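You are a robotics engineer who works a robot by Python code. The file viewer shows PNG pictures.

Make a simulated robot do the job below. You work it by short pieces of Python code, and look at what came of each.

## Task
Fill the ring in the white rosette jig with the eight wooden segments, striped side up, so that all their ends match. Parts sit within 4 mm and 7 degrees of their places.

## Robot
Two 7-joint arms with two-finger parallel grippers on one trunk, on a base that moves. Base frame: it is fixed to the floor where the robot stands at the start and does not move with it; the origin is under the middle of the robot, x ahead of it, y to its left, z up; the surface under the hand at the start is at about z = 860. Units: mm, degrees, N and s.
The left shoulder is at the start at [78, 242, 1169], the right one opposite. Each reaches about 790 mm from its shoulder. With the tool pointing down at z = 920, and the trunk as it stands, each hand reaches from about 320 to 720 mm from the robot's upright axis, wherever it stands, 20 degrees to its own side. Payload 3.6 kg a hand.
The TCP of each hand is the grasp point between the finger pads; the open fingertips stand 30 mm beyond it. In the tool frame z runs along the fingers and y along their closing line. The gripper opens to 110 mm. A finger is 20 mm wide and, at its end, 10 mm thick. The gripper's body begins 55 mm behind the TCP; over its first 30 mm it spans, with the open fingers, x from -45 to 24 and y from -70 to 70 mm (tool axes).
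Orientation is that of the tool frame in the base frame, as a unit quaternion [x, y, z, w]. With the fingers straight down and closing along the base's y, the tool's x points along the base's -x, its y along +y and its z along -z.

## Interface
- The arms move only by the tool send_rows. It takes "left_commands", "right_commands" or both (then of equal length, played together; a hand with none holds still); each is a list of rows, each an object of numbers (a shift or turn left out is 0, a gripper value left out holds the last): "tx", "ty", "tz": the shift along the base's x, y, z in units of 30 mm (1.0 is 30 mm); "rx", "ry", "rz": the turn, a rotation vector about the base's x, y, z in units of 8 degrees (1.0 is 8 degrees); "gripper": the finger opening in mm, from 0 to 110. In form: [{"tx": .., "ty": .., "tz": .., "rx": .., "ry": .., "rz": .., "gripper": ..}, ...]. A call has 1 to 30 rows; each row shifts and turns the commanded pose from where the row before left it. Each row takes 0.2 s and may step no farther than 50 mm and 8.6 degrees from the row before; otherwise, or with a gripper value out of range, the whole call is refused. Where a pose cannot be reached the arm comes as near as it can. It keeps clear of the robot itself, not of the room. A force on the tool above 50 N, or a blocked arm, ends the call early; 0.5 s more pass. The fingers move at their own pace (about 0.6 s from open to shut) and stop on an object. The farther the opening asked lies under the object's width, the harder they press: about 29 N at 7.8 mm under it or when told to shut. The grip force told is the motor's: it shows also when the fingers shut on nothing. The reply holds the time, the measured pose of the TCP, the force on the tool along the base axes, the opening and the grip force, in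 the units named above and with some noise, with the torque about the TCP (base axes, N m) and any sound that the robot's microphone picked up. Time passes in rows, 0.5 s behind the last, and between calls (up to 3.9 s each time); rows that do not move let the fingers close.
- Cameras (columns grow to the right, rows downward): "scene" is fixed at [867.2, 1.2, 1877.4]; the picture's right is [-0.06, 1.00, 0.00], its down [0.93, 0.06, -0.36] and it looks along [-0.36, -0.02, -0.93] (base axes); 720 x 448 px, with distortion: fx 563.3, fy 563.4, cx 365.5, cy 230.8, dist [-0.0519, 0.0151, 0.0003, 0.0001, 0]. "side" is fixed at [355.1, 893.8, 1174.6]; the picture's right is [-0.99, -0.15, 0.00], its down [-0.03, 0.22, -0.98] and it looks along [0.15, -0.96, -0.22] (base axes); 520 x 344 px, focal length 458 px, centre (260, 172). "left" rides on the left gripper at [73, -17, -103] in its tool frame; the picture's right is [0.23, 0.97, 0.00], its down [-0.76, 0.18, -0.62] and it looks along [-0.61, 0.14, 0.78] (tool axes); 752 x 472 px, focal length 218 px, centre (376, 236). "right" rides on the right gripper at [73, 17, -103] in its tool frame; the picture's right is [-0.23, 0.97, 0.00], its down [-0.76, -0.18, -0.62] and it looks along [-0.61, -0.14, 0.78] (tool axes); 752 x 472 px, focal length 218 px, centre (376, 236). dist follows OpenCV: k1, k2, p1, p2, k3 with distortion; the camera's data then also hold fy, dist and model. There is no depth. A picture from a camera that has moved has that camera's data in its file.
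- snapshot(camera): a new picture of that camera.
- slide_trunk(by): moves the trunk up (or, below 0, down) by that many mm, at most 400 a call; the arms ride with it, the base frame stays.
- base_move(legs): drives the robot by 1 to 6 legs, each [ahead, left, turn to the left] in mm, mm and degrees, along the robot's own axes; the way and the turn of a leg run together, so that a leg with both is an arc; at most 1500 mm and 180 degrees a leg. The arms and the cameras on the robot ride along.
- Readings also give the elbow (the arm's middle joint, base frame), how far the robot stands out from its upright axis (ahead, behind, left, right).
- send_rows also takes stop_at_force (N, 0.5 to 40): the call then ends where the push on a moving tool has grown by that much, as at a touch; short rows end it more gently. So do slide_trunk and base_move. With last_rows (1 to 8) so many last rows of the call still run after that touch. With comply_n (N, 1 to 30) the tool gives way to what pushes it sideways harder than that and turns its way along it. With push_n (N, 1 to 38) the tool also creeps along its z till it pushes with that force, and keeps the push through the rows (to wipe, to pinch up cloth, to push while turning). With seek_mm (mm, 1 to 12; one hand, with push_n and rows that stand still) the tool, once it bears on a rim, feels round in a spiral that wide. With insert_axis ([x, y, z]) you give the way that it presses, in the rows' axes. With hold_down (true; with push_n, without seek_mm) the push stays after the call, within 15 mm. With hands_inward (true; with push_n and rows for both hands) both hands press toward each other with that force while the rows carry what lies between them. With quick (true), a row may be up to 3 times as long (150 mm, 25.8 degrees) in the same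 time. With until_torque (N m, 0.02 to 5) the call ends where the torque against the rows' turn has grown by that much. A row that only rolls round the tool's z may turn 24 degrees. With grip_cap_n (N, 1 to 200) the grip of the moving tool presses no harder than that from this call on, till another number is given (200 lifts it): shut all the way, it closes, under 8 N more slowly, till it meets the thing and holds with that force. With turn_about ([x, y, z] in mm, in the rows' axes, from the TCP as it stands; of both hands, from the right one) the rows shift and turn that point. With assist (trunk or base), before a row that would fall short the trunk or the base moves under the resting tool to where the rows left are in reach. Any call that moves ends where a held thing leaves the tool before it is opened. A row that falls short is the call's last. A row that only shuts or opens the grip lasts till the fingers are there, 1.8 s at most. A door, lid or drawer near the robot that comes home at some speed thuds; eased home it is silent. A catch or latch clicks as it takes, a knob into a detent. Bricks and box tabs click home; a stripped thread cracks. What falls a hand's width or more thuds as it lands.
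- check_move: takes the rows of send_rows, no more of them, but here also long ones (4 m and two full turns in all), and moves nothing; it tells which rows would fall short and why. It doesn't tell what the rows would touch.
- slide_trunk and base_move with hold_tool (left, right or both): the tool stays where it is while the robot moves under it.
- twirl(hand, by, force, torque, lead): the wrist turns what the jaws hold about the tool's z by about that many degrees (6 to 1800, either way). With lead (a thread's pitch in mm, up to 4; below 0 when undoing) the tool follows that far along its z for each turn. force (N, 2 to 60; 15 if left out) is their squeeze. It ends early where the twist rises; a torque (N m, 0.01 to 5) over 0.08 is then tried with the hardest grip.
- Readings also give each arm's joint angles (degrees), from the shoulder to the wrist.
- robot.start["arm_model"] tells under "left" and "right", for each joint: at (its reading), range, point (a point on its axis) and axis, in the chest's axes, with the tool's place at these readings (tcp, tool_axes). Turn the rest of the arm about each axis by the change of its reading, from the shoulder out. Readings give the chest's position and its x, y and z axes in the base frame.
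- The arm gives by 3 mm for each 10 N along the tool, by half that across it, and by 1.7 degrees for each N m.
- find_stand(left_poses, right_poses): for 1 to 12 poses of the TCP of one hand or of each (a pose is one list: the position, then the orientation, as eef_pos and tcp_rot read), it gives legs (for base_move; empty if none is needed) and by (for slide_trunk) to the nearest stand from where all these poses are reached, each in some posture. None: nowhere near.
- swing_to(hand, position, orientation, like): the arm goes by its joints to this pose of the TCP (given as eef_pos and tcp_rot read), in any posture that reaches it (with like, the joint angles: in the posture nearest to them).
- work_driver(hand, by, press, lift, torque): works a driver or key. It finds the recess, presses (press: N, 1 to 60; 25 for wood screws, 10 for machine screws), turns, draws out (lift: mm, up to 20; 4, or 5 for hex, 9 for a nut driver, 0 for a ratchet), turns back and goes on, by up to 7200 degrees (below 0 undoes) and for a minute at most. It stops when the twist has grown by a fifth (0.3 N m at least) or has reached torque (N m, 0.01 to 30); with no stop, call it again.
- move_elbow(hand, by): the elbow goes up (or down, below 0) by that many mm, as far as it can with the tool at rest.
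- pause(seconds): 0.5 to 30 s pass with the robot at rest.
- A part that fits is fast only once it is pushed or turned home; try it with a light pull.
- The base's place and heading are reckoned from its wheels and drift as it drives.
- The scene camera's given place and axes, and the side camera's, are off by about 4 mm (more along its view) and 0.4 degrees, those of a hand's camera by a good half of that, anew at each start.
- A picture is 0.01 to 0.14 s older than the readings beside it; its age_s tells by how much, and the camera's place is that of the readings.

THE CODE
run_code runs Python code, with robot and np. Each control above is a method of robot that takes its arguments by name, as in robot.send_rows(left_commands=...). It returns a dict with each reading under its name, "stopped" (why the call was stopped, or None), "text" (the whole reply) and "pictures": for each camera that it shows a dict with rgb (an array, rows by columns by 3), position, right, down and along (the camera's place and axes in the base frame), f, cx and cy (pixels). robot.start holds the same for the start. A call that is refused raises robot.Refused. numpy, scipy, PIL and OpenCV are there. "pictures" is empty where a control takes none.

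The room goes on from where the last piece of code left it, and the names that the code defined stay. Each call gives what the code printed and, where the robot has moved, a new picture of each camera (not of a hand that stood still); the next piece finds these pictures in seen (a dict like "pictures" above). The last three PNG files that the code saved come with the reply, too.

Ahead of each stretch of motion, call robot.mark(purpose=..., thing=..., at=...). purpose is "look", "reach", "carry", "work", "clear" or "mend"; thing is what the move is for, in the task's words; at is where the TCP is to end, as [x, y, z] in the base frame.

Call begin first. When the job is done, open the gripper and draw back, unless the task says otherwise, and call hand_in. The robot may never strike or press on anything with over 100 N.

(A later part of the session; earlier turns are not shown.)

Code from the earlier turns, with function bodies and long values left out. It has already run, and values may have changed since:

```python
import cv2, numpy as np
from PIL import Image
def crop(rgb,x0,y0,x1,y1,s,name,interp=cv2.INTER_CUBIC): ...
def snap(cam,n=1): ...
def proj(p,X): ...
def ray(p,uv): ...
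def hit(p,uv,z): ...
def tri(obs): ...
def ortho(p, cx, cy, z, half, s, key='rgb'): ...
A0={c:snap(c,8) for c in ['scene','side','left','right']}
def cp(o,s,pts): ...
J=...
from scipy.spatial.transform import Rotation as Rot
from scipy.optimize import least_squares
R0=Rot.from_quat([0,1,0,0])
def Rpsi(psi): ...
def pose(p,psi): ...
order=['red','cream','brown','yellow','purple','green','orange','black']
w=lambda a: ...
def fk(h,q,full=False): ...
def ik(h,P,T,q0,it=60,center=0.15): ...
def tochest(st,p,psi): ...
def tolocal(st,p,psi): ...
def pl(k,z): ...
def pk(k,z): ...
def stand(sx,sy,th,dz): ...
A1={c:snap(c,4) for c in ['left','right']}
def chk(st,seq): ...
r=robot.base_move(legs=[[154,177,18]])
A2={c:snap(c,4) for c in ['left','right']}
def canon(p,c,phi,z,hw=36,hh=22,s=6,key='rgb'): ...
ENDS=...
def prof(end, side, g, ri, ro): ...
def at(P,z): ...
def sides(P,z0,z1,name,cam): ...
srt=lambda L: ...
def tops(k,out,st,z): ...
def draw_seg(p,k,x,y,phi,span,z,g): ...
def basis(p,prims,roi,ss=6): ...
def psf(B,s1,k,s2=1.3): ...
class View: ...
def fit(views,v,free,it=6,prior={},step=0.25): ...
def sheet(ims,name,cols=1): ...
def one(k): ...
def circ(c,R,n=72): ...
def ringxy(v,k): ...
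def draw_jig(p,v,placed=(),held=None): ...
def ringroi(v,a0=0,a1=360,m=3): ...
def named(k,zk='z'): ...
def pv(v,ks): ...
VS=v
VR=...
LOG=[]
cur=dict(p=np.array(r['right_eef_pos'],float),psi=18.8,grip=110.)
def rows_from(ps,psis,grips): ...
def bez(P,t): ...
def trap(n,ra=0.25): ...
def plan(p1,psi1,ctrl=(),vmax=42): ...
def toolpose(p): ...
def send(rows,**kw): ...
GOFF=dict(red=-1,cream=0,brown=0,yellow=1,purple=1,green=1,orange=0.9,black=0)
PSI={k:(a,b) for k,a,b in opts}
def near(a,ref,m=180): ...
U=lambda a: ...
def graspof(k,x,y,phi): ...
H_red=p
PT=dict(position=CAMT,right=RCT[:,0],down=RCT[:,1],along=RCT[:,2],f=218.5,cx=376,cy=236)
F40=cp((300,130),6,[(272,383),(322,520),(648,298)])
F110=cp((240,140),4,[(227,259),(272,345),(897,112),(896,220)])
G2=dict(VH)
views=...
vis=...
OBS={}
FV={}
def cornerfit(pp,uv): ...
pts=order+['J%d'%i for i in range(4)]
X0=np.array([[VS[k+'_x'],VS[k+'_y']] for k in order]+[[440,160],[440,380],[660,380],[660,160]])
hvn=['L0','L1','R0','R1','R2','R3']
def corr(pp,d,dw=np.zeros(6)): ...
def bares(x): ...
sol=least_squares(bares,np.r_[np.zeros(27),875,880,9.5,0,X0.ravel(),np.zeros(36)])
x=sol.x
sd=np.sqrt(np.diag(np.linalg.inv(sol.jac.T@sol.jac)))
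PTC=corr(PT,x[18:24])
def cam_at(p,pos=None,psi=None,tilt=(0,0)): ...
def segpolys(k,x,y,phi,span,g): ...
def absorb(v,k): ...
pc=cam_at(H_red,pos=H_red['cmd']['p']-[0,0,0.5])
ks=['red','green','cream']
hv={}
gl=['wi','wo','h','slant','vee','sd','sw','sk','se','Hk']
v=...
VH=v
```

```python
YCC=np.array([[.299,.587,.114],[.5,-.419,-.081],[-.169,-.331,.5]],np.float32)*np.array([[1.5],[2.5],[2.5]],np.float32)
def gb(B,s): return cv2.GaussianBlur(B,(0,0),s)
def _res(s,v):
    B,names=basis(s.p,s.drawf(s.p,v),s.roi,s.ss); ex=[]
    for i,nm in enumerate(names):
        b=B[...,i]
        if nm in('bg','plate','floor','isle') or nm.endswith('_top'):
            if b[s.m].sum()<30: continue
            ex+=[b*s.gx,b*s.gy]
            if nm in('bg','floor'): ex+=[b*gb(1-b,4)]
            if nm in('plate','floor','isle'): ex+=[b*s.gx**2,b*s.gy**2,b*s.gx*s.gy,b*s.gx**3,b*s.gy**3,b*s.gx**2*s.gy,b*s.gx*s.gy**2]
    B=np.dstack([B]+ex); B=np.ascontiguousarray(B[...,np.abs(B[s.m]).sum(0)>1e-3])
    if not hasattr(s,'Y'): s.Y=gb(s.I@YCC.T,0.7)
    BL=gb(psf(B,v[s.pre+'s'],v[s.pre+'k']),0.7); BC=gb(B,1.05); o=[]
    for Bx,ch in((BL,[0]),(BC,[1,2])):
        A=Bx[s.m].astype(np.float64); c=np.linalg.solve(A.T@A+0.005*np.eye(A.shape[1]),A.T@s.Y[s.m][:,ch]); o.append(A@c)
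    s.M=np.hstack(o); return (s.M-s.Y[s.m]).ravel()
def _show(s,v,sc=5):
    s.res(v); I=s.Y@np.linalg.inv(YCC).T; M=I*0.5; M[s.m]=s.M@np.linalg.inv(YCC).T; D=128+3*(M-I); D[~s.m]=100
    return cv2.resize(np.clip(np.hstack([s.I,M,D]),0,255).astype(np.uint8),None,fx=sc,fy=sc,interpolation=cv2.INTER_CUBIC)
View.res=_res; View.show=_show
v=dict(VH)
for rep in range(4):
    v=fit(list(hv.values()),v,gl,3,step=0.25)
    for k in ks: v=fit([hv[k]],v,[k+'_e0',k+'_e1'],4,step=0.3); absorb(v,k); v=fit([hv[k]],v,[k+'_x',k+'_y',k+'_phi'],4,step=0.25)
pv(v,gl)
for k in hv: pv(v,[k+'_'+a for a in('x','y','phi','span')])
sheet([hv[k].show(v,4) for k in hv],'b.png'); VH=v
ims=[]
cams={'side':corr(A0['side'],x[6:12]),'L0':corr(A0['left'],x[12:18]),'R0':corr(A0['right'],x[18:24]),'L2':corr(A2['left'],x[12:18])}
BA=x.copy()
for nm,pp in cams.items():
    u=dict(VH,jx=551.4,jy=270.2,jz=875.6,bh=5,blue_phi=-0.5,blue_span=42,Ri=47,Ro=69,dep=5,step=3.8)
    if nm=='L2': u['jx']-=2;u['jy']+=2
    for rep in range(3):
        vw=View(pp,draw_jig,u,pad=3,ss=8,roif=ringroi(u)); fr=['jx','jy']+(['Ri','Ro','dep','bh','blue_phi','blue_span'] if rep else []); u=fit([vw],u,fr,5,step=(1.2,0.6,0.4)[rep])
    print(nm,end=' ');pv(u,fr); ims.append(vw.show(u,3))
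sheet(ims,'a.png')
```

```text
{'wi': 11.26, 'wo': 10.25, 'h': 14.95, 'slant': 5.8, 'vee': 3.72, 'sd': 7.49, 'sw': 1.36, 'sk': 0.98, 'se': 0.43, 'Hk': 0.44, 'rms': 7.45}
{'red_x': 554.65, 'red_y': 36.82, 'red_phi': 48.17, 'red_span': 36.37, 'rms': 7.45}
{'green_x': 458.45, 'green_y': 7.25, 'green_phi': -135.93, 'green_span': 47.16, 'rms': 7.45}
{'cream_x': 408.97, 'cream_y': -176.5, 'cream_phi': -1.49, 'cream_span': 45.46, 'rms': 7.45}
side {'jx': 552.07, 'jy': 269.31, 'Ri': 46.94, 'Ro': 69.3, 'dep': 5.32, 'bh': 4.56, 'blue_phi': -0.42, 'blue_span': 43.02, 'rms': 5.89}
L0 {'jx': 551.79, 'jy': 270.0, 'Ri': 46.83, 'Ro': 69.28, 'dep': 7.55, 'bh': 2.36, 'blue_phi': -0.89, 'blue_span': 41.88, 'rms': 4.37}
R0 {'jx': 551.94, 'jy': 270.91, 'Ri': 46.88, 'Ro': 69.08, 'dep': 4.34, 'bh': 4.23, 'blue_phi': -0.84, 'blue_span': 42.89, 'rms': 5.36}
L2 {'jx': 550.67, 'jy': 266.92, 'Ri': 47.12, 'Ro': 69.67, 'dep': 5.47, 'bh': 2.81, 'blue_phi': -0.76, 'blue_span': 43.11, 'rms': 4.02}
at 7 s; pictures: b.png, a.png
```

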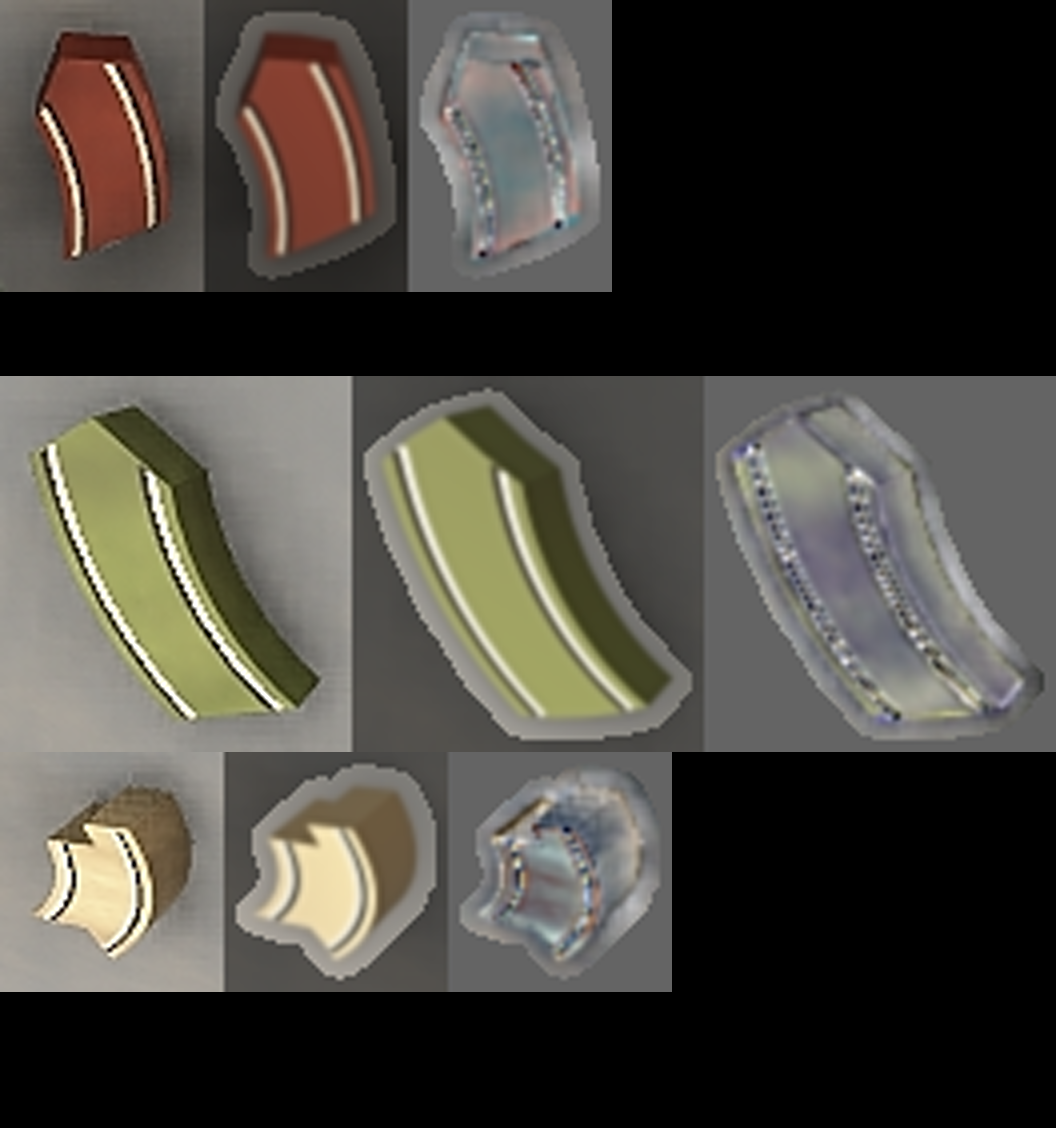

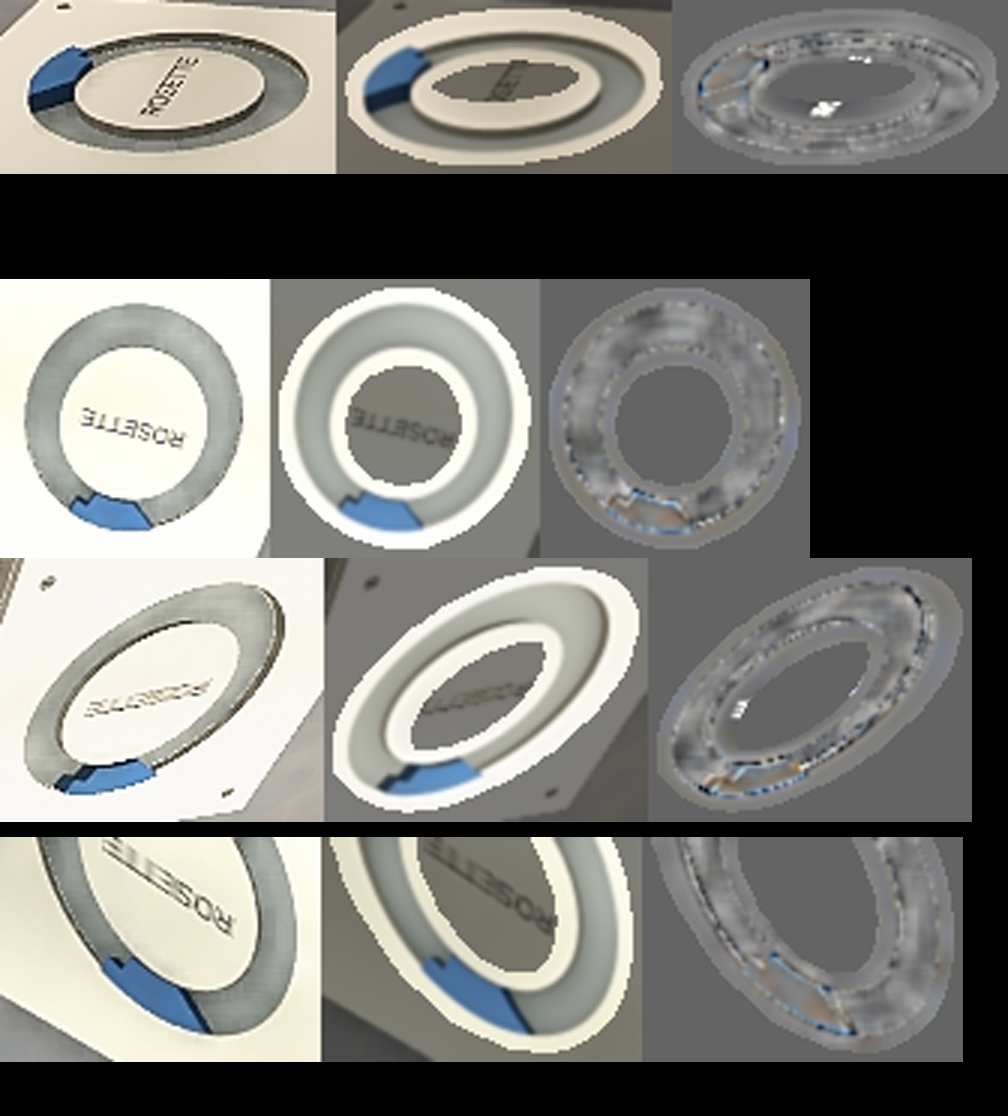

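```python
M=dict(VH); 
for k in ks: M[k+'_x'],M[k+'_y']=np.array([M[k+'_x'],M[k+'_y']])-0.5*U(M[k+'_phi'])
M.update(wi=10.7,wo=10.7,s0=-0.5,h=15,Ri=46.9,Ro=69.2,dep=5.3,bh=4,step=3.8)
def graspof(k,x,y,phi):
    c=np.array([x,y])-58*U(phi); a=phi+GOFF[k]
    return c+57.55*U(a),near(a-90,PSI[k][0])
def grasp(k,x,y,phi,z=897.3):
    xy,psi=graspof(k,x,y,phi); psi=near(psi,cur['psi'])
    ps,psis=plan([*xy,z],psi,ctrl=[[*xy,cur['p'][2]-12]],vmax=13)
    rows=rows_from(ps,psis,None)+[dict(gripper=15),dict()]
    robot.mark(purpose='reach',thing=k+' wooden segment',at=[float(xy[0]),float(xy[1]),float(z)])
    return send(rows)
G_red=grasp('red',M['red_x']-0.2,M['red_y']+0.2,48.0)
crop(G_red['rgb'],300,130,470,260,6,'a.png',cv2.INTER_LANCZOS4)
crop(snap('side',4)['rgb'],180,180,300,250,8,'b.png',cv2.INTER_LANCZOS4)
```

```text
stopped None | cmd [554.56  35.63 897.3 ] -43.0 | read [554.9, 40.0, 897.4] | cam [554.41  39.84 897.38] -43.02 [-0.15  0.11]
  F [-0.7, 1.0, 0.3] T [0.01, -0.03, 0.01] gap 21.5 gf 22.7 q [73.9, 60.7, -103.3, 114.7, -136.2, 79.2, -80.6] chest [144.2, 203.8, 1280.6] {'left_mean force': [0.21, -0.36, 0.12], 'right_mean force': [0.1, -0.28, -0.05], "right joints allow a turn about the tool's z of": [280.0, -110.0]}
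at 9 s; pictures: scene, right, side, a.png, b.png
```

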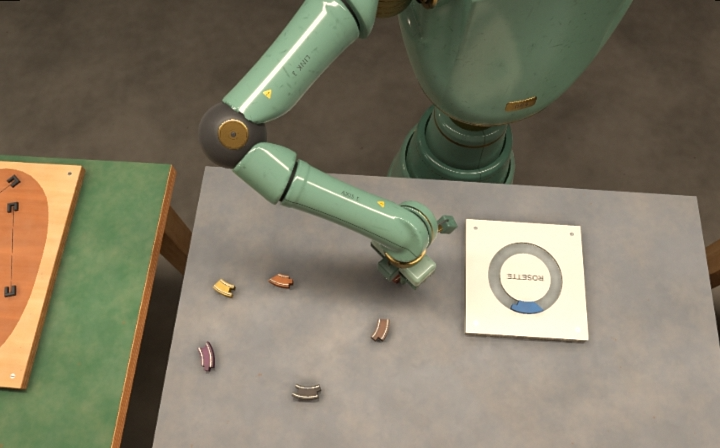

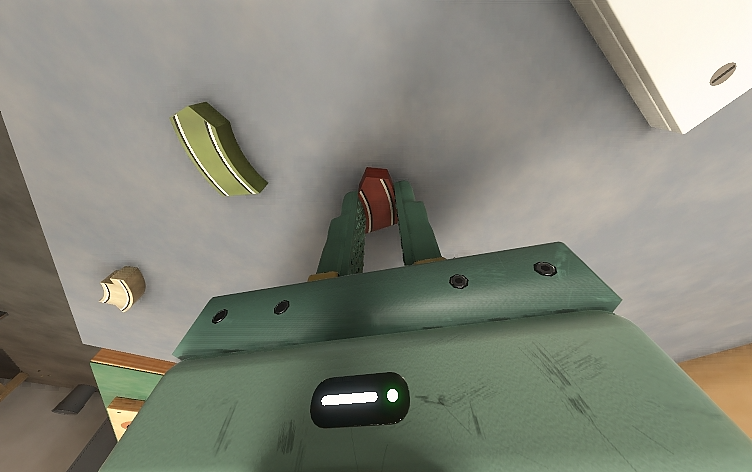

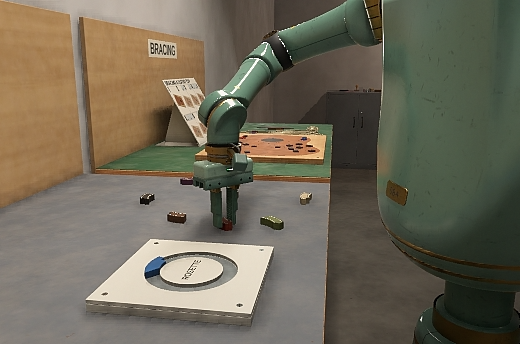

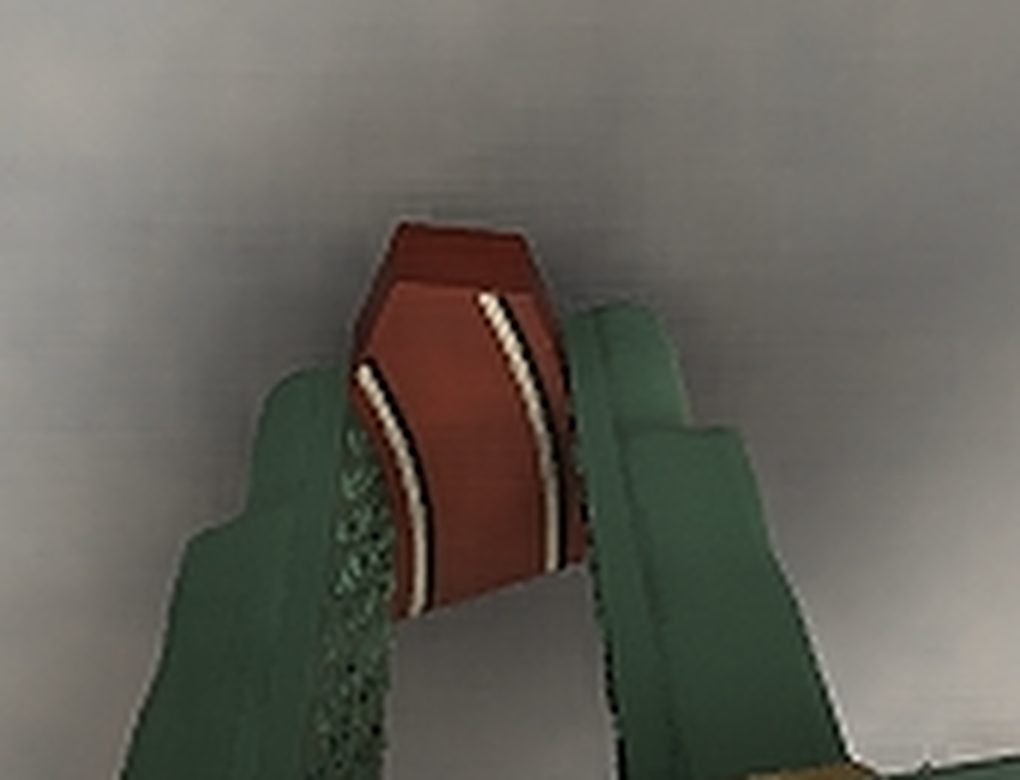

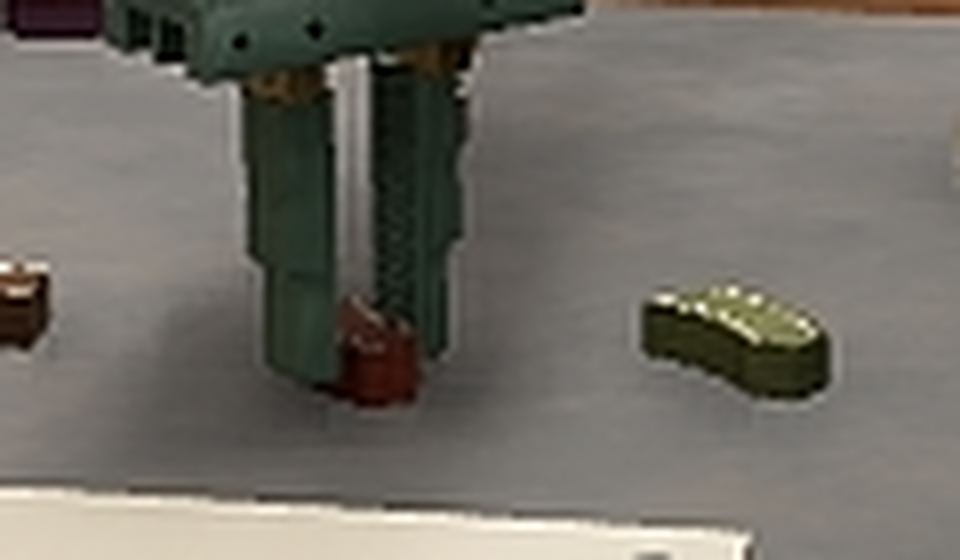

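```python
def polymask(polys,o=(300,130),s=6):
    m=np.zeros((472,752),np.uint8)
    for P in polys: cv2.fillPoly(m,[np.round(cp(o,s,P)*16).astype(np.int32)],1,cv2.LINE_8,4)
    return m>0
BODY=polymask([[(90,472),(168,352),(208,292),(560,236),(628,296),(752,420),(752,472)]],(0,0),1)
MHELD=BODY|polymask([[(352,352),(352,400),(372,440),(388,500),(392,560),(392,622),(398,640),(396,900),(20,930),(30,840),(100,790),(170,525),(232,500),(245,385),(290,352)],
   [(562,300),(570,370),(578,450),(582,560),(584,600),(604,850),(900,820),(880,750),(760,415),(705,410),(675,305),(630,285)]])
pg=cam_at(G_red); v=dict(M,z=875)
for k in ['green','cream']:
    for rep in range(2):
        vw=View(pg,named(k),v,pad=5,ss=12); v=fit([vw],v,[k+'_'+a for a in('x','y','phi')],8,step=(1,0.3)[rep])
    pv(v,[k+'_'+a for a in('x','y','phi')])
    print(tri([(pg,proj(pg,[v[k+'_x'],v[k+'_y'],v['z']])),(cam_at(H_red),proj(pc,[M[k+'_x'],M[k+'_y'],874]))]))
k='red'
for rep in range(2):
    vw=View(pg,named(k),v,mask=MHELD,pad=5,ss=12); v=fit([vw],v,[k+'_'+a for a in('x','y','phi')],8,step=(1,0.3)[rep])
pv(v,[k+'_'+a for a in('x','y','phi')])
for rep in range(3):
    v=fit([vw],v,[k+'_e0',k+'_e1','sd','h','vee','slant'],4,step=0.3); absorb(v,k); v=fit([vw],v,[k+'_x',k+'_y',k+'_phi'],4,step=0.25)
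pv(v,[k+'_'+a for a in('x','y','phi','span')]+['sd','h','vee','slant'])
sheet([vw.show(v,5)],'a.png'); V_red=v
print('corner',hit(cam_at(H_red),OBS['R3','J3'],876),hit(pg,cornerfit(G_red,(681,134)),876))
```

```text
{'green_x': 460.26, 'green_y': 6.73, 'green_phi': -135.75, 'rms': 7.71}
(array([460.0089,   7.9614, 876.0332]), [array([-1.23, -1.43]), array([0.87, 1.19])])
{'cream_x': 410.57, 'cream_y': -174.81, 'cream_phi': -1.79, 'rms': 8.79}
(array([ 407.5685, -180.7935,  872.1432]), [array([-0.82, -0.39]), array([0.66, 0.37])])
{'red_x': 555.44, 'red_y': 35.4, 'red_phi': 46.17, 'rms': 8.48}
{'red_x': 555.31, 'red_y': 35.5, 'red_phi': 46.24, 'red_span': 35.86, 'sd': 7.48, 'h': 15.35, 'vee': 3.46, 'slant': 5.07, 'rms': 8.27}
corner [660.11   159.6193 876.    ] [661.5752 158.2934 876.    ]
at 9 s; pictures: a.png
```

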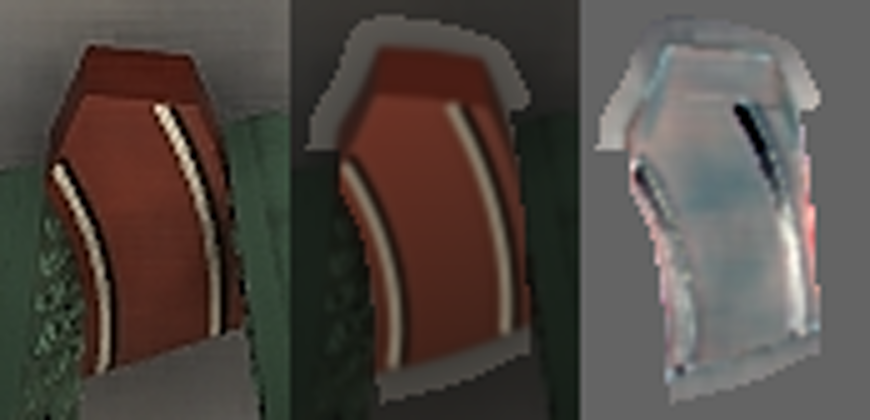

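```python
np.set_printoptions(suppress=True,precision=2,linewidth=170)
CH2=np.array(G_red['r']['chest position']);CA2=np.array(G_red['r']['chest axes']).T
def fkw(rr):
    P_,T_=fk('right',rr['right_joint angles']); return CH2+CA2@P_,(Rot.from_matrix(CA2@T_)*R0.inv()).as_euler('zyx',degrees=True)
for q in LOG:
    rr=q['r']; print('fk',*fkw(rr),'cmd',q['cmd']['p'],'left',rr['left_eef_pos'],rr['left_elbow'],rr['left_joint angles'],rr['robot x, y, heading'],rr['chest axes'])
print(r['left_eef_pos'],r['left_joint angles'])
print(snap('left')['position'])
p2=snap('right',4); print(toolpose(p2),toolpose(G_red))
def shift(a,b,box):
    x0,y0,x1,y1=box; g=lambda p:gb(p['rgb'][y0:y1,x0:x1].astype(np.float32).mean(2),1)
    return cv2.findTransformECC(g(a),g(b),np.eye(2,3,dtype=np.float32),cv2.MOTION_TRANSLATION,(3,100,1e-6))[1][:,2]
print(shift(G_red,p2,(150,80,290,220)),shift(A2['left'],snap('left',4),(130,0,300,120)))
# full pose of the grasp view against the hover view, from the table's texture
def regtable(pa,pb,z=860,maskb=None,cx=520,cy=20):
    oa=ortho(pa,cx,cy,z,130,1.5,'rgbf').mean(2); ob=ortho(pb,cx,cy,z,130,1.5,'rgbf').mean(2)
    return oa,ob
oa,ob=regtable(cam_at(H_red),pg)
hp=lambda o:np.clip(128+15*(gb(o,2)-gb(o,14)),0,255).astype(np.uint8)
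Image.fromarray(np.hstack([hp(oa),hp(ob)])).resize((1170,585)).save('a.png')
```

```text
fk [552.36  38.55 933.93] [-43.1   -0.12  -0.18] cmd [552.11  37.46 935.  ] left [515.7, 581.0, 1315.1] [241.6, 653.0, 1444.5] [133.4, 34.2, -111.4, 76.7, 163.0, -123.5, 82.0] [120.7, 196.5, 18.5] [[0.9443, 0.32, -0.0767], [-0.321, 0.9471, 0.0001], [0.0727, 0.0245, 0.9971]]
fk [554.55  38.48 896.73] [-43.02   0.02  -0.2 ] cmd [554.56  35.63 897.3 ] left [515.8, 581.1, 1315.1] [241.6, 653.0, 1444.5] [133.4, 34.2, -111.4, 76.7, 163.0, -123.5, 82.0] [120.7, 196.5, 18.5] [[0.9443, 0.32, -0.0767], [-0.321, 0.9471, 0.0], [0.0727, 0.0246, 0.9971]]
[516.4, 578.1, 1314.7] [133.3, 34.2, -111.3, 76.7, 163.0, -123.5, 82.0]
[ 453.5  541.4 1417.1]
(array([554.41,  39.84, 897.38]), np.float64(-43.02469444355852), array([-0.15,  0.11])) (array([554.41,  39.84, 897.38]), np.float64(-43.02469444355852), array([-0.15,  0.11]))
[0.03 0.  ] [-0.51 -0.32]
at 9 s; pictures: a.png
```

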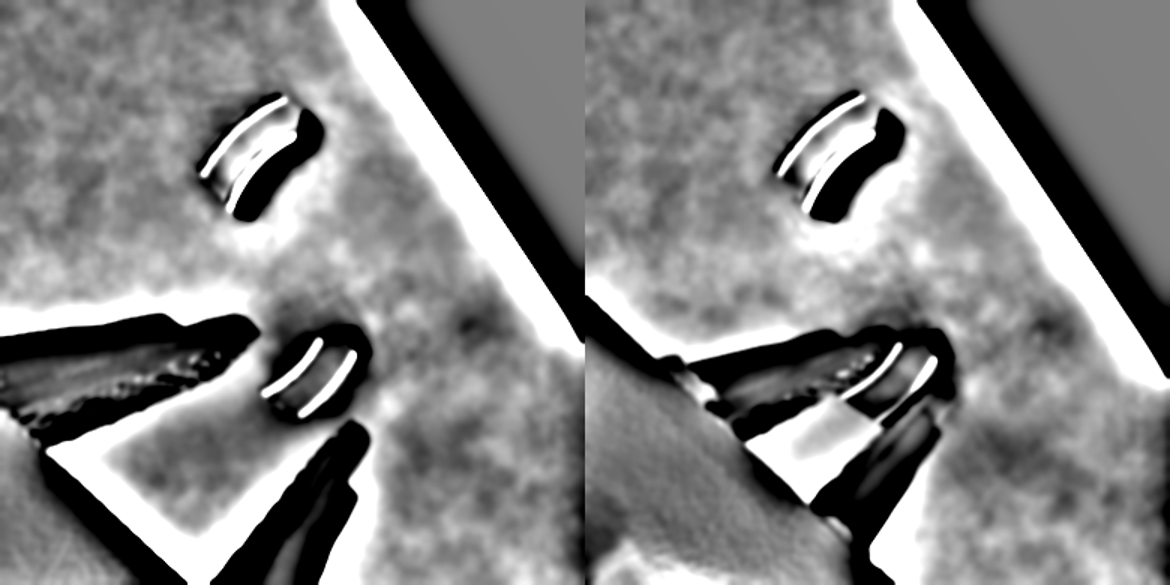

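```python
print([q['r']['time_s'] for q in LOG])
def R2(a): a=np.radians(a); return np.array([[np.cos(a),-np.sin(a)],[np.sin(a),np.cos(a)]])
def held_from(v,k,cmd): return dict(k=k,d=R2(-cmd['psi'])@(np.array([v[k+'_x'],v[k+'_y']])-cmd['p'][:2]),dphi=v[k+'_phi']-cmd['psi'],dz=v['z']-cmd['p'][2])
def toolfor(Hd,c,phi,ref):
    psi=near(phi-Hd['dphi'],ref,360); return np.array(c)+58*U(phi)-R2(psi)@Hd['d'],psi
HD=held_from(V_red,'red',G_red['cmd']); print(HD)
JC=np.array([552.2,269.3])
xy,psi=toolfor(HD,JC,40.3,-48)
ps,psis=plan([*xy,922],psi,ctrl=[[*cur['p'][:2],975],[*xy,970]],vmax=36)
rows=rows_from(ps,psis,None)+[{}]; print(len(rows),np.round(ps[:5]),robot.check_move(right_commands=rows)['text'])
robot.mark(purpose='carry',thing='red wooden segment',at=[float(xy[0]),float(xy[1]),908])
P1=send(rows)
crop(P1['rgb'],180,70,500,280,4,'a.png',cv2.INTER_LANCZOS4)
crop(snap('side',4)['rgb'],120,215,250,305,8,'b.png',cv2.INTER_LANCZOS4)
```

```text
[7.5, 9.3]
{'k': 'red', 'd': array([0.64, 0.41]), 'dphi': np.float64(89.24353786498023), 'dz': np.float64(-22.299999999999955)}
13 [[555.  36. 897.]
 [555.  36. 903.]
 [556.  43. 918.]
 [559.  66. 935.]
 [564.  98. 947.]] every row is in reach
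stopped None | cmd [595.7  307.02 922.  ] -48.94 | read [596.3, 307.2, 921.9] | cam [594.79 309.11 921.6 ] -48.78 [0.06 0.07]
  F [0.4, -0.1, -0.4] T [-0.03, 0.0, 0.02] gap 21.4 gf 23.0 q [78.9, 13.2, -98.3, 75.4, -128.3, 89.3, -73.9] chest [144.2, 203.9, 1280.8] {"right joints allow a turn about the tool's z of": [260.0, -100.0]}
at 12 s; pictures: scene, right, side, a.png, b.png
```

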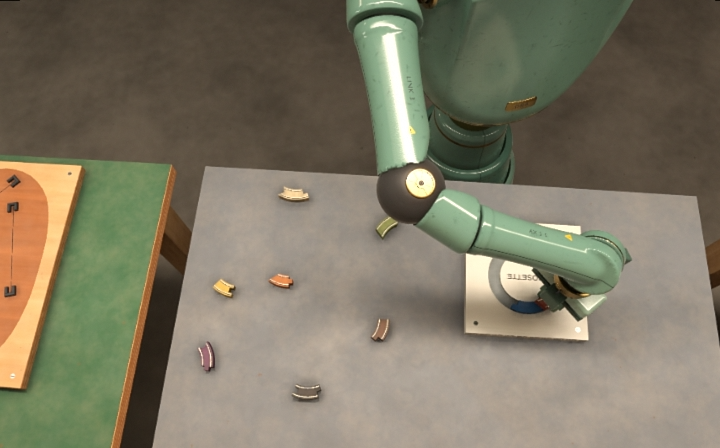

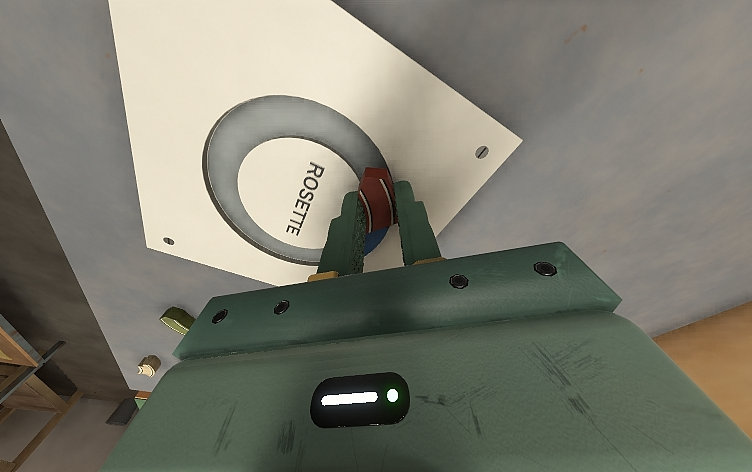

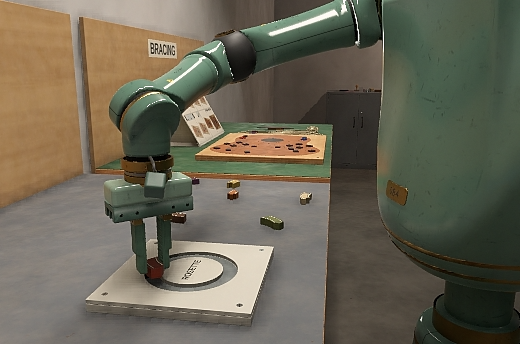

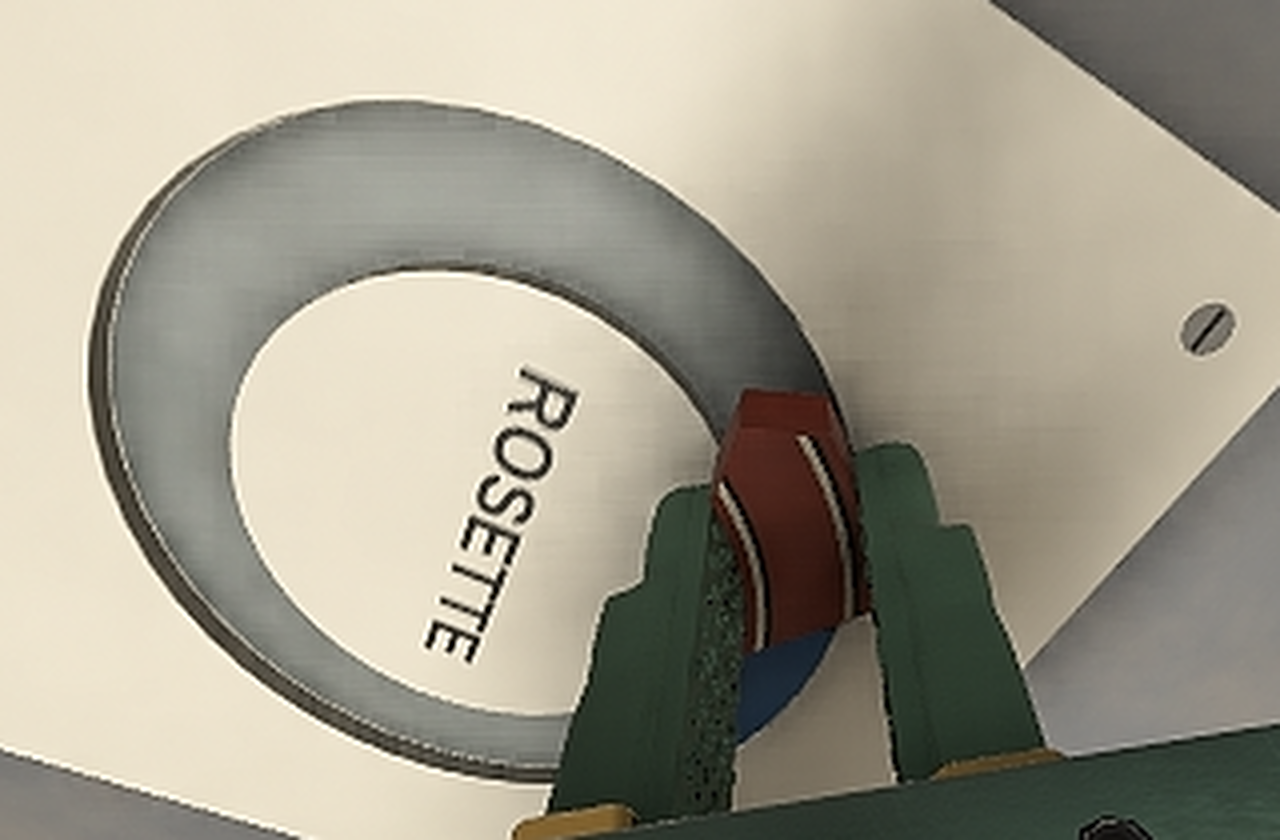

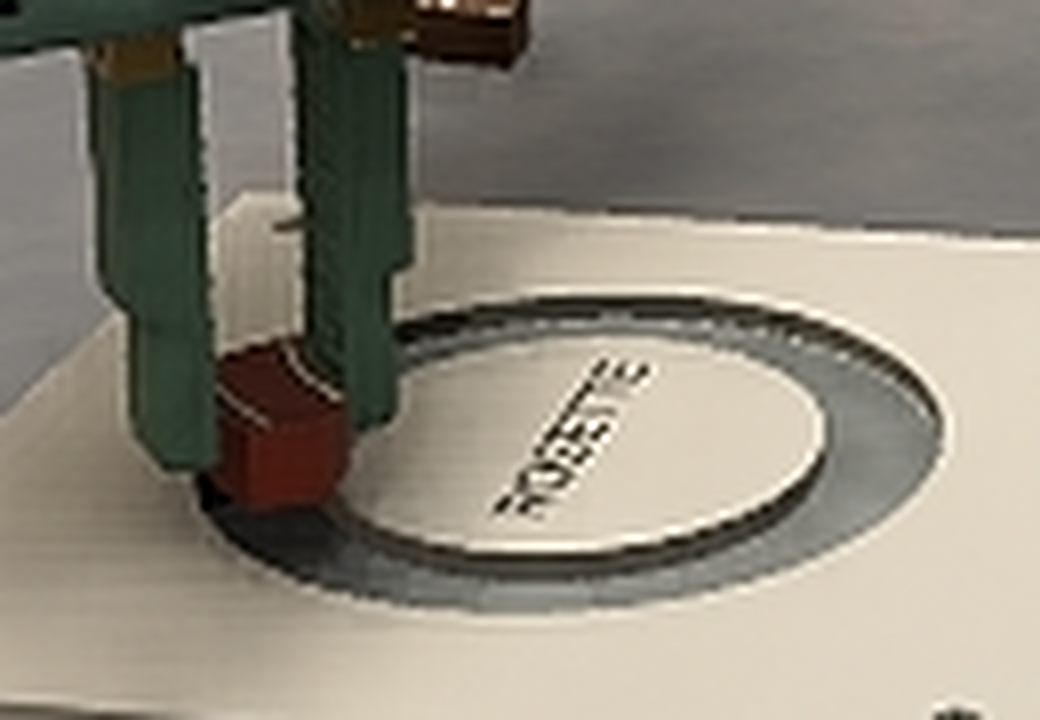

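```python
from scipy.ndimage import map_coordinates
JG=dict(Ri=46.9,Ro=69.2,L=110.,ox=0.,oy=0.)
def jigpts(g):
    t=np.arange(0,360,1.5); u=np.c_[np.cos(np.radians(t)),np.sin(np.radians(t))]
    P=[g['Ro']*u,g['Ri']*u]; N=[-u,u]; kind=[np.zeros(len(t)),np.ones(len(t))]; ang=[t,t]
    s=np.arange(-104,105,2.5)
    for i in range(4):
        n=U(90*i); tt=U(90*i+90); P.append(n*g['L']+s[:,None]*tt+[g['ox'],g['oy']]); N.append(np.tile(n,(len(s),1))); kind.append(np.full(len(s),2+i)); ang.append(s)
    return np.vstack(P),np.vstack(N),np.concatenate(kind),np.concatenate(ang)
def jw(x,P,z=0): return Rot.from_euler('zyx',[x[3],x[5],x[4]],degrees=True).apply(at(P,z) if P.shape[1]==2 else P)+x[:3]
def silhouette(pc,polys,pad=3):
    m=np.zeros(pc['rgb'].shape[:2],np.uint8)
    for P in polys: cv2.fillPoly(m,[np.round(proj(pc,P)).astype(np.int32)],1)
    return cv2.dilate(m,np.ones((2*pad+1,2*pad+1),np.uint8))>0
def jigfit(pc,x0,mask,g=None,freeg=(),zprior=None,name=None,tiltsd=0.3):
    g=dict(JG if g is None else g); x=np.array(x0,float); Y=gb(pc['rgbf']@np.array([.5,.4,.1],np.float32),0.6); Hh,Ww=Y.shape
    mk=cv2.dilate(mask.astype(np.uint8),np.ones((5,5),np.uint8))>0
    for rng in (7,4,2,1.5):
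        P,N,kind,ang=jigpts(g); W=jw(x,P); uv=proj(pc,W); tv=proj(pc,jw(x,P+0.1*N[:,::-1]*[-1,1]))-uv; nv=tv[:,::-1]*[1,-1]; nv/=np.linalg.norm(nv,axis=1)[:,None]
        nv*=np.sign(((proj(pc,jw(x,P+0.1*N))-uv)*nv).sum(1))[:,None]
        ok=(uv[:,0]>9)&(uv[:,0]<Ww-10)&(uv[:,1]>9)&(uv[:,1]<Hh-10)&((W-pc['position'])@pc['along']>20); ok[ok]&=~mk[np.round(uv[ok,1]).astype(int),np.round(uv[ok,0]).astype(int)]
        s=np.arange(-rng-0.5,rng+0.51,0.1); Q=uv[:,None]+s[None,:,None]*nv[:,None]; I=map_coordinates(Y,[Q[...,1],Q[...,0]],order=3,mode='nearest')
        D=I[:,:-10]-I[:,10:]; j=D.argmax(1); ok&=(D.max(1)>10)&(j>0)&(j<D.shape[1]-1); E=uv+s[5:-5][j][:,None]*nv
        def f(y):
            gg={**g,**dict(zip(freeg,y[6:]))}; r_=((proj(pc,jw(y,jigpts(gg)[0][ok]))-E[ok])*nv[ok]).sum(1)
            return np.r_[r_,0.3*y[4:6]/tiltsd,[] if zprior is None else [(y[2]-zprior)*3]]
        so=least_squares(f,np.r_[x,[g[a] for a in freeg]],loss='soft_l1' if rng>3 else 'cauchy',f_scale=0.3); x=so.x[:6]; g.update(zip(freeg,so.x[6:]))
    r_=so.fun[:ok.sum()]; print('jig',x.round(2),{a:round(g[a],2) for a in freeg},'mad %.2f'%np.median(np.abs(r_)),[(int((kind[ok]==i).sum()),round(float(np.median(r_[kind[ok]==i])),2)) for i in range(6) if (kind[ok]==i).any()])
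    if name:
        im=cv2.resize(pc['rgb'][:320,60:680],None,fx=2,fy=2)
        for e,rr in zip(E[ok],r_): cv2.circle(im,(int((e[0]-60+.5)*2),int((e[1]+.5)*2)),1,(0,200,0) if abs(rr)<0.4 else (255,0,0) if rr>0 else (0,0,255),-1)
        Image.fromarray(im).save(name)
    return x,g
def heldworld(Hd,cmd): return (*(cmd['p'][:2]+R2(cmd['psi'])@Hd['d']),Hd['dphi']+cmd['psi'],cmd['p'][2]+Hd['dz'])
SPAN=dict(blue=42.8,red=36.0,cream=45.2,brown=38.8,yellow=31.6,purple=41.1,green=46.8,orange=32.5,black=40.5)
PLACED=dict(blue=-0.7)
def occl(pc,jx,Hd=None,base=None):
    polys=[]
    for k,a in PLACED.items():
        for ex in (0,): polys+=[P for pr in draw_seg(pc,k,*(jx[:2]+58*U(a+jx[3])),a+jx[3],SPAN[k]+2,jx[2]+(4 if k=='blue' else 11),dict(M,h=5 if k=='blue' else 11)) for P in pr[0]]
    if Hd:
        hx,hy,hphi,hz=heldworld(Hd,pc['cmd']); polys+=[P for pr in draw_seg(pc,Hd['k'],hx,hy,hphi,SPAN[Hd['k']],hz,M) for P in pr[0]]
    return silhouette(pc,polys,2)|(MHELD if base is None else base)
pc1=cam_at(P1); x0=np.array([*JC,876,0,0,0]); mk=occl(pc1,x0,HD)
xj,g1=jigfit(pc1,x0,mk,freeg=('Ri','Ro'),name='a.png')
xj2,g2=jigfit(pc1,xj,mk,freeg=('Ri','Ro','ox','oy'))
def heldfit(pc,Hd,mask=None):
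    k=Hd['k']; hx,hy,hphi,hz=heldworld(Hd,pc['cmd']); v=dict(M,z=hz,**{k+'_x':hx,k+'_y':hy,k+'_phi':hphi,k+'_span':SPAN[k],k+'_e0':0,k+'_e1':0})
    vw=View(pc,named(k),v,mask=MHELD,pad=1,ss=12); v=fit([vw],v,[k+'_'+a for a in('x','y','phi')],6,step=0.3)
    return held_from(v,k,pc['cmd']),vw.show(v,4)
M.update(vee=3.55,slant=5.4)
print(heldfit(pg,HD)[0]); H1,im=heldfit(pc1,HD); print(H1)
Image.fromarray(ortho(pc1,xj[0],xj[1],xj[2],80,6)).save('b.png')
```

```text
jig [550.58 269.7  875.16  -0.34   0.03   0.08] {'Ri': np.float64(46.81), 'Ro': np.float64(69.33)} mad 0.10 [(157, -0.0), (164, -0.0), (31, 0.01), (47, 0.0), (65, -0.0), (37, -0.0)]
jig [550.59 269.66 875.13  -0.35   0.04   0.11] {'Ri': np.float64(46.83), 'Ro': np.float64(69.35), 'ox': np.float64(0.01), 'oy': np.float64(0.06)} mad 0.10 [(157, -0.01), (164, -0.0), (31, 0.0), (47, 0.0), (65, 0.0), (37, 0.01)]
{'k': 'red', 'd': array([0.73, 0.42]), 'dphi': np.float64(89.23330534339304), 'dz': np.float64(-22.299999999999955)}
{'k': 'red', 'd': array([0.51, 0.39]), 'dphi': np.float64(90.00445375862216), 'dz': np.float64(-22.299999999999955)}
at 12 s; pictures: a.png, b.png
```

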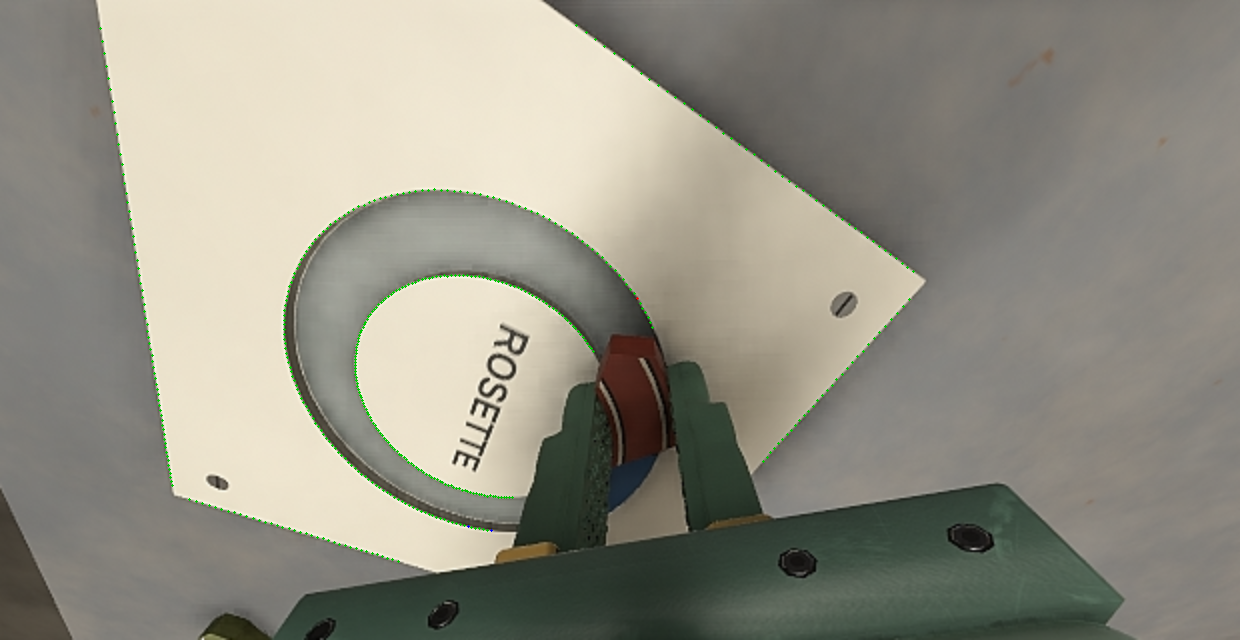

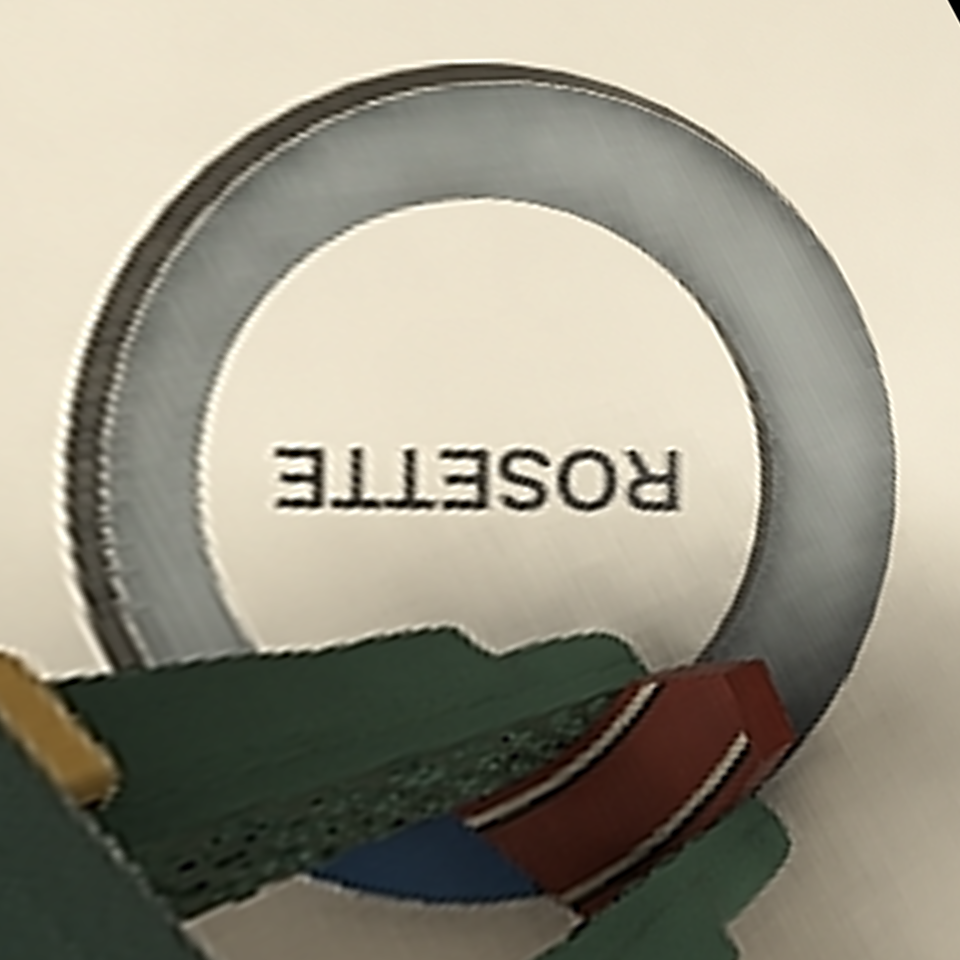

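```python
JG.update(Ri=46.82,Ro=69.34); M.update(Ri=46.82,Ro=69.34); RM=58.08
def stripefit(pc,k,x,y,phi,z,mask=None,verbose=True):
    Y=gb(pc['rgbf']@np.array([.2,.5,.3],np.float32),0.5); c=np.array([x,y])-58*U(phi); hs=SPAN[k]/2
    for rep in range(3):
        pts=[];rs=[]
        for rc in (50.,65.):
            e0=np.array(prof(ENDS[k][0],-1,M,47.3,68.7));e1=np.array(prof(ENDS[k][1],1,M,47.3,68.7))
            for a in np.arange(phi-hs+np.interp(rc,*e0.T)+2,phi+hs+np.interp(rc,*e1.T)-2,0.4):
                s=np.arange(-1.3,2.6,0.05); W=at(c+(rc+s)[:,None]*U(a),z); uv=proj(pc,W)
                if mask is not None and mask[np.round(uv[[5,50],1]).astype(int),np.round(uv[[5,50],0]).astype(int)].any(): continue
                I=map_coordinates(Y,[uv[:,1],uv[:,0]],order=1); D=I[:-20]-I[20:]; w_=np.clip(D-0.6*D.max(),0,None)
                if D.max()>12: pts.append(c+(rc+(w_*s[10:-10]).sum()/w_.sum())*U(a)); rs.append(rc+0.62)
        pts=np.array(pts);rs=np.array(rs)
        so=least_squares(lambda y:np.linalg.norm(pts-y,axis=1)-rs,c,loss='soft_l1',f_scale=0.2); c=so.x
    d=np.array([x,y])-c; ph=near(np.degrees(np.arctan2(d[1],d[0])),phi,360)
    if verbose: print('  stripes',k,len(pts),'res in/out',np.round([so.fun[rs<58].mean(),so.fun[rs>58].mean(),so.fun.std()],2),'dr %.2f dphi %.2f'%(58-np.linalg.norm(d),ph-phi))
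    return (*(c+58*U(ph)),ph)
for pc_,Hd in ((pg,HD),(pc1,H1)):
    hw_=heldworld(Hd,pc_['cmd']); o=stripefit(pc_,'red',*hw_); print(np.round(hw_,2),np.round(o,2),o[2]-pc_['cmd']['psi'])
a=cv2.resize(G_red['rgb'][160:240,350:410],None,fx=8,fy=8,interpolation=cv2.INTER_NEAREST);b=cv2.resize(P1['rgb'][160:240,350:410],None,fx=8,fy=8,interpolation=cv2.INTER_NEAREST)
Image.fromarray(np.hstack([a,b])).save('a.png')
```

```text
stripes red 153 res in/out [ 0.04 -0.06  0.08] dr -0.02 dphi 0.18
[555.31  35.5   46.24 875.  ] [555.29  35.49  46.42] 89.41987103442807
  stripes red 153 res in/out [ 0.05 -0.07  0.09] dr -0.00 dphi 0.14
[596.33 306.89  41.06 899.7 ] [596.33 306.89  41.2 ] 90.13968792644636
at 12 s; pictures: a.png
```

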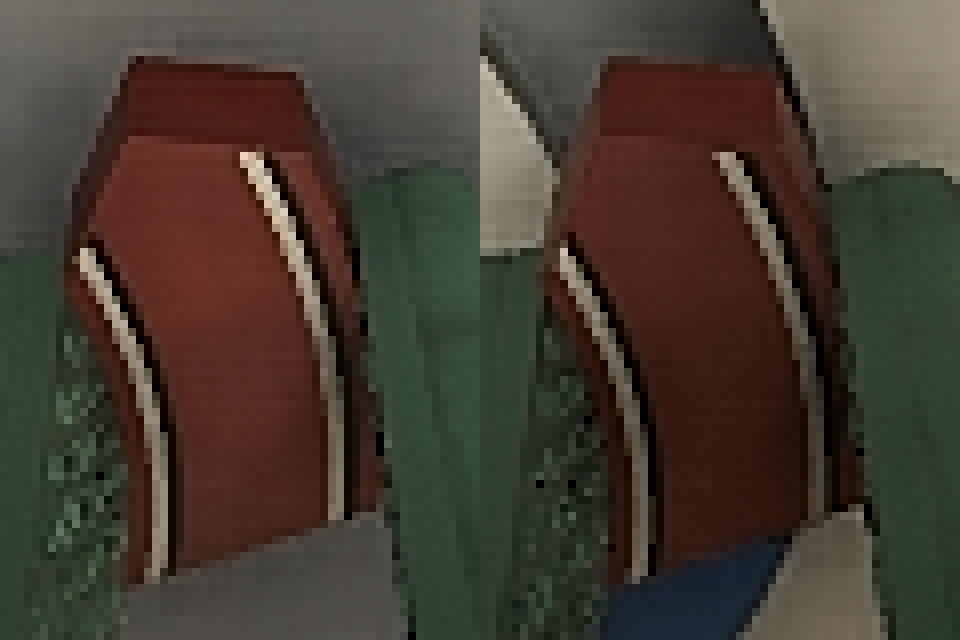

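```python
def heldfit(pc,Hd):
    k=Hd['k']; hx,hy,hphi,hz=heldworld(Hd,pc['cmd']); v=dict(M,z=hz,**{k+'_x':hx,k+'_y':hy,k+'_phi':hphi,k+'_span':SPAN[k],k+'_e0':0,k+'_e1':0})
    vw=View(pc,named(k),v,mask=MHELD,pad=1,ss=12); v=fit([vw],v,[k+'_'+a for a in('x','y','phi')],6,step=0.3)
    v[k+'_x'],v[k+'_y'],v[k+'_phi']=stripefit(pc,k,v[k+'_x'],v[k+'_y'],v[k+'_phi'],hz)
    return held_from(v,k,pc['cmd']),vw.show(v,4)
def toolfor(Hd,c,phi,ref):
    psi=near(phi-Hd['dphi'],ref,360); return np.array(c[:2])+RM*U(phi)-R2(psi)@Hd['d'],psi
HD,_=heldfit(pc1,HD)
xy,psi=toolfor(HD,xj,40.2,cur['psi']); print(xy,psi,cur)
def lower(xy,psi,zs,nlat=2):
    n=len(zs); u=np.minimum(1,np.arange(n+1)/nlat)
    ps=np.c_[cur['p'][:2]+u[:,None]*(xy-cur['p'][:2]),np.r_[cur['p'][2],zs]]
    return rows_from(ps,cur['psi']+u*(psi-cur['psi']),None)
rows=lower(xy,psi,[919.5,916.5,914.5,913,911.7,910.4,909.1,908])
P2=send(rows,stop_at_force=3)
pc2=cam_at(P2); xj2,_=jigfit(pc2,xj,occl(pc2,xj,HD)); print(heldfit(pc2,HD)[0],HD)
crop(P2['rgb'],180,70,500,280,4,'a.png',cv2.INTER_LANCZOS4)
crop(snap('side',4)['rgb'],120,215,250,305,8,'b.png',cv2.INTER_LANCZOS4)
```

```text
stripes red 153 res in/out [ 0.05 -0.07  0.09] dr -0.00 dphi 0.14
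[594.31 307.33] -49.93968792644637 {'p': array([595.7 , 307.02, 922.  ]), 'psi': -48.943537864980215, 'grip': 15}
stopped None | cmd [594.31 307.33 908.  ] -49.94 | read [594.4, 308.6, 908.7] | cam [594.32 309.59 908.81] -49.97 [-0.01  0.18]
  F [-0.6, -0.7, 0.8] T [0.03, 0.01, 0.01] gap 21.4 gf 22.3 q [77.3, 12.3, -98.5, 73.4, -128.7, 88.0, -72.9] chest [144.0, 203.9, 1280.8] {"right joints allow a turn about the tool's z of": [260.0, -100.0]}
jig [550.71 269.05 875.05  -0.08   0.1   -0.09] {} mad 0.10 [(144, -0.1), (156, 0.0), (32, 0.05), (47, -0.1), (66, 0.0), (26, -0.0)]
  stripes red 153 res in/out [ 0.05 -0.07  0.08] dr -0.01 dphi 0.06
{'k': 'red', 'd': array([0.46, 0.39]), 'dphi': np.float64(90.18749607806893), 'dz': np.float64(-22.299999999999955)} {'k': 'red', 'd': array([0.51, 0.38]), 'dphi': np.float64(90.13968792644636), 'dz': np.float64(-22.299999999999955)}
at 14 s; pictures: scene, right, side, a.png, b.png
```

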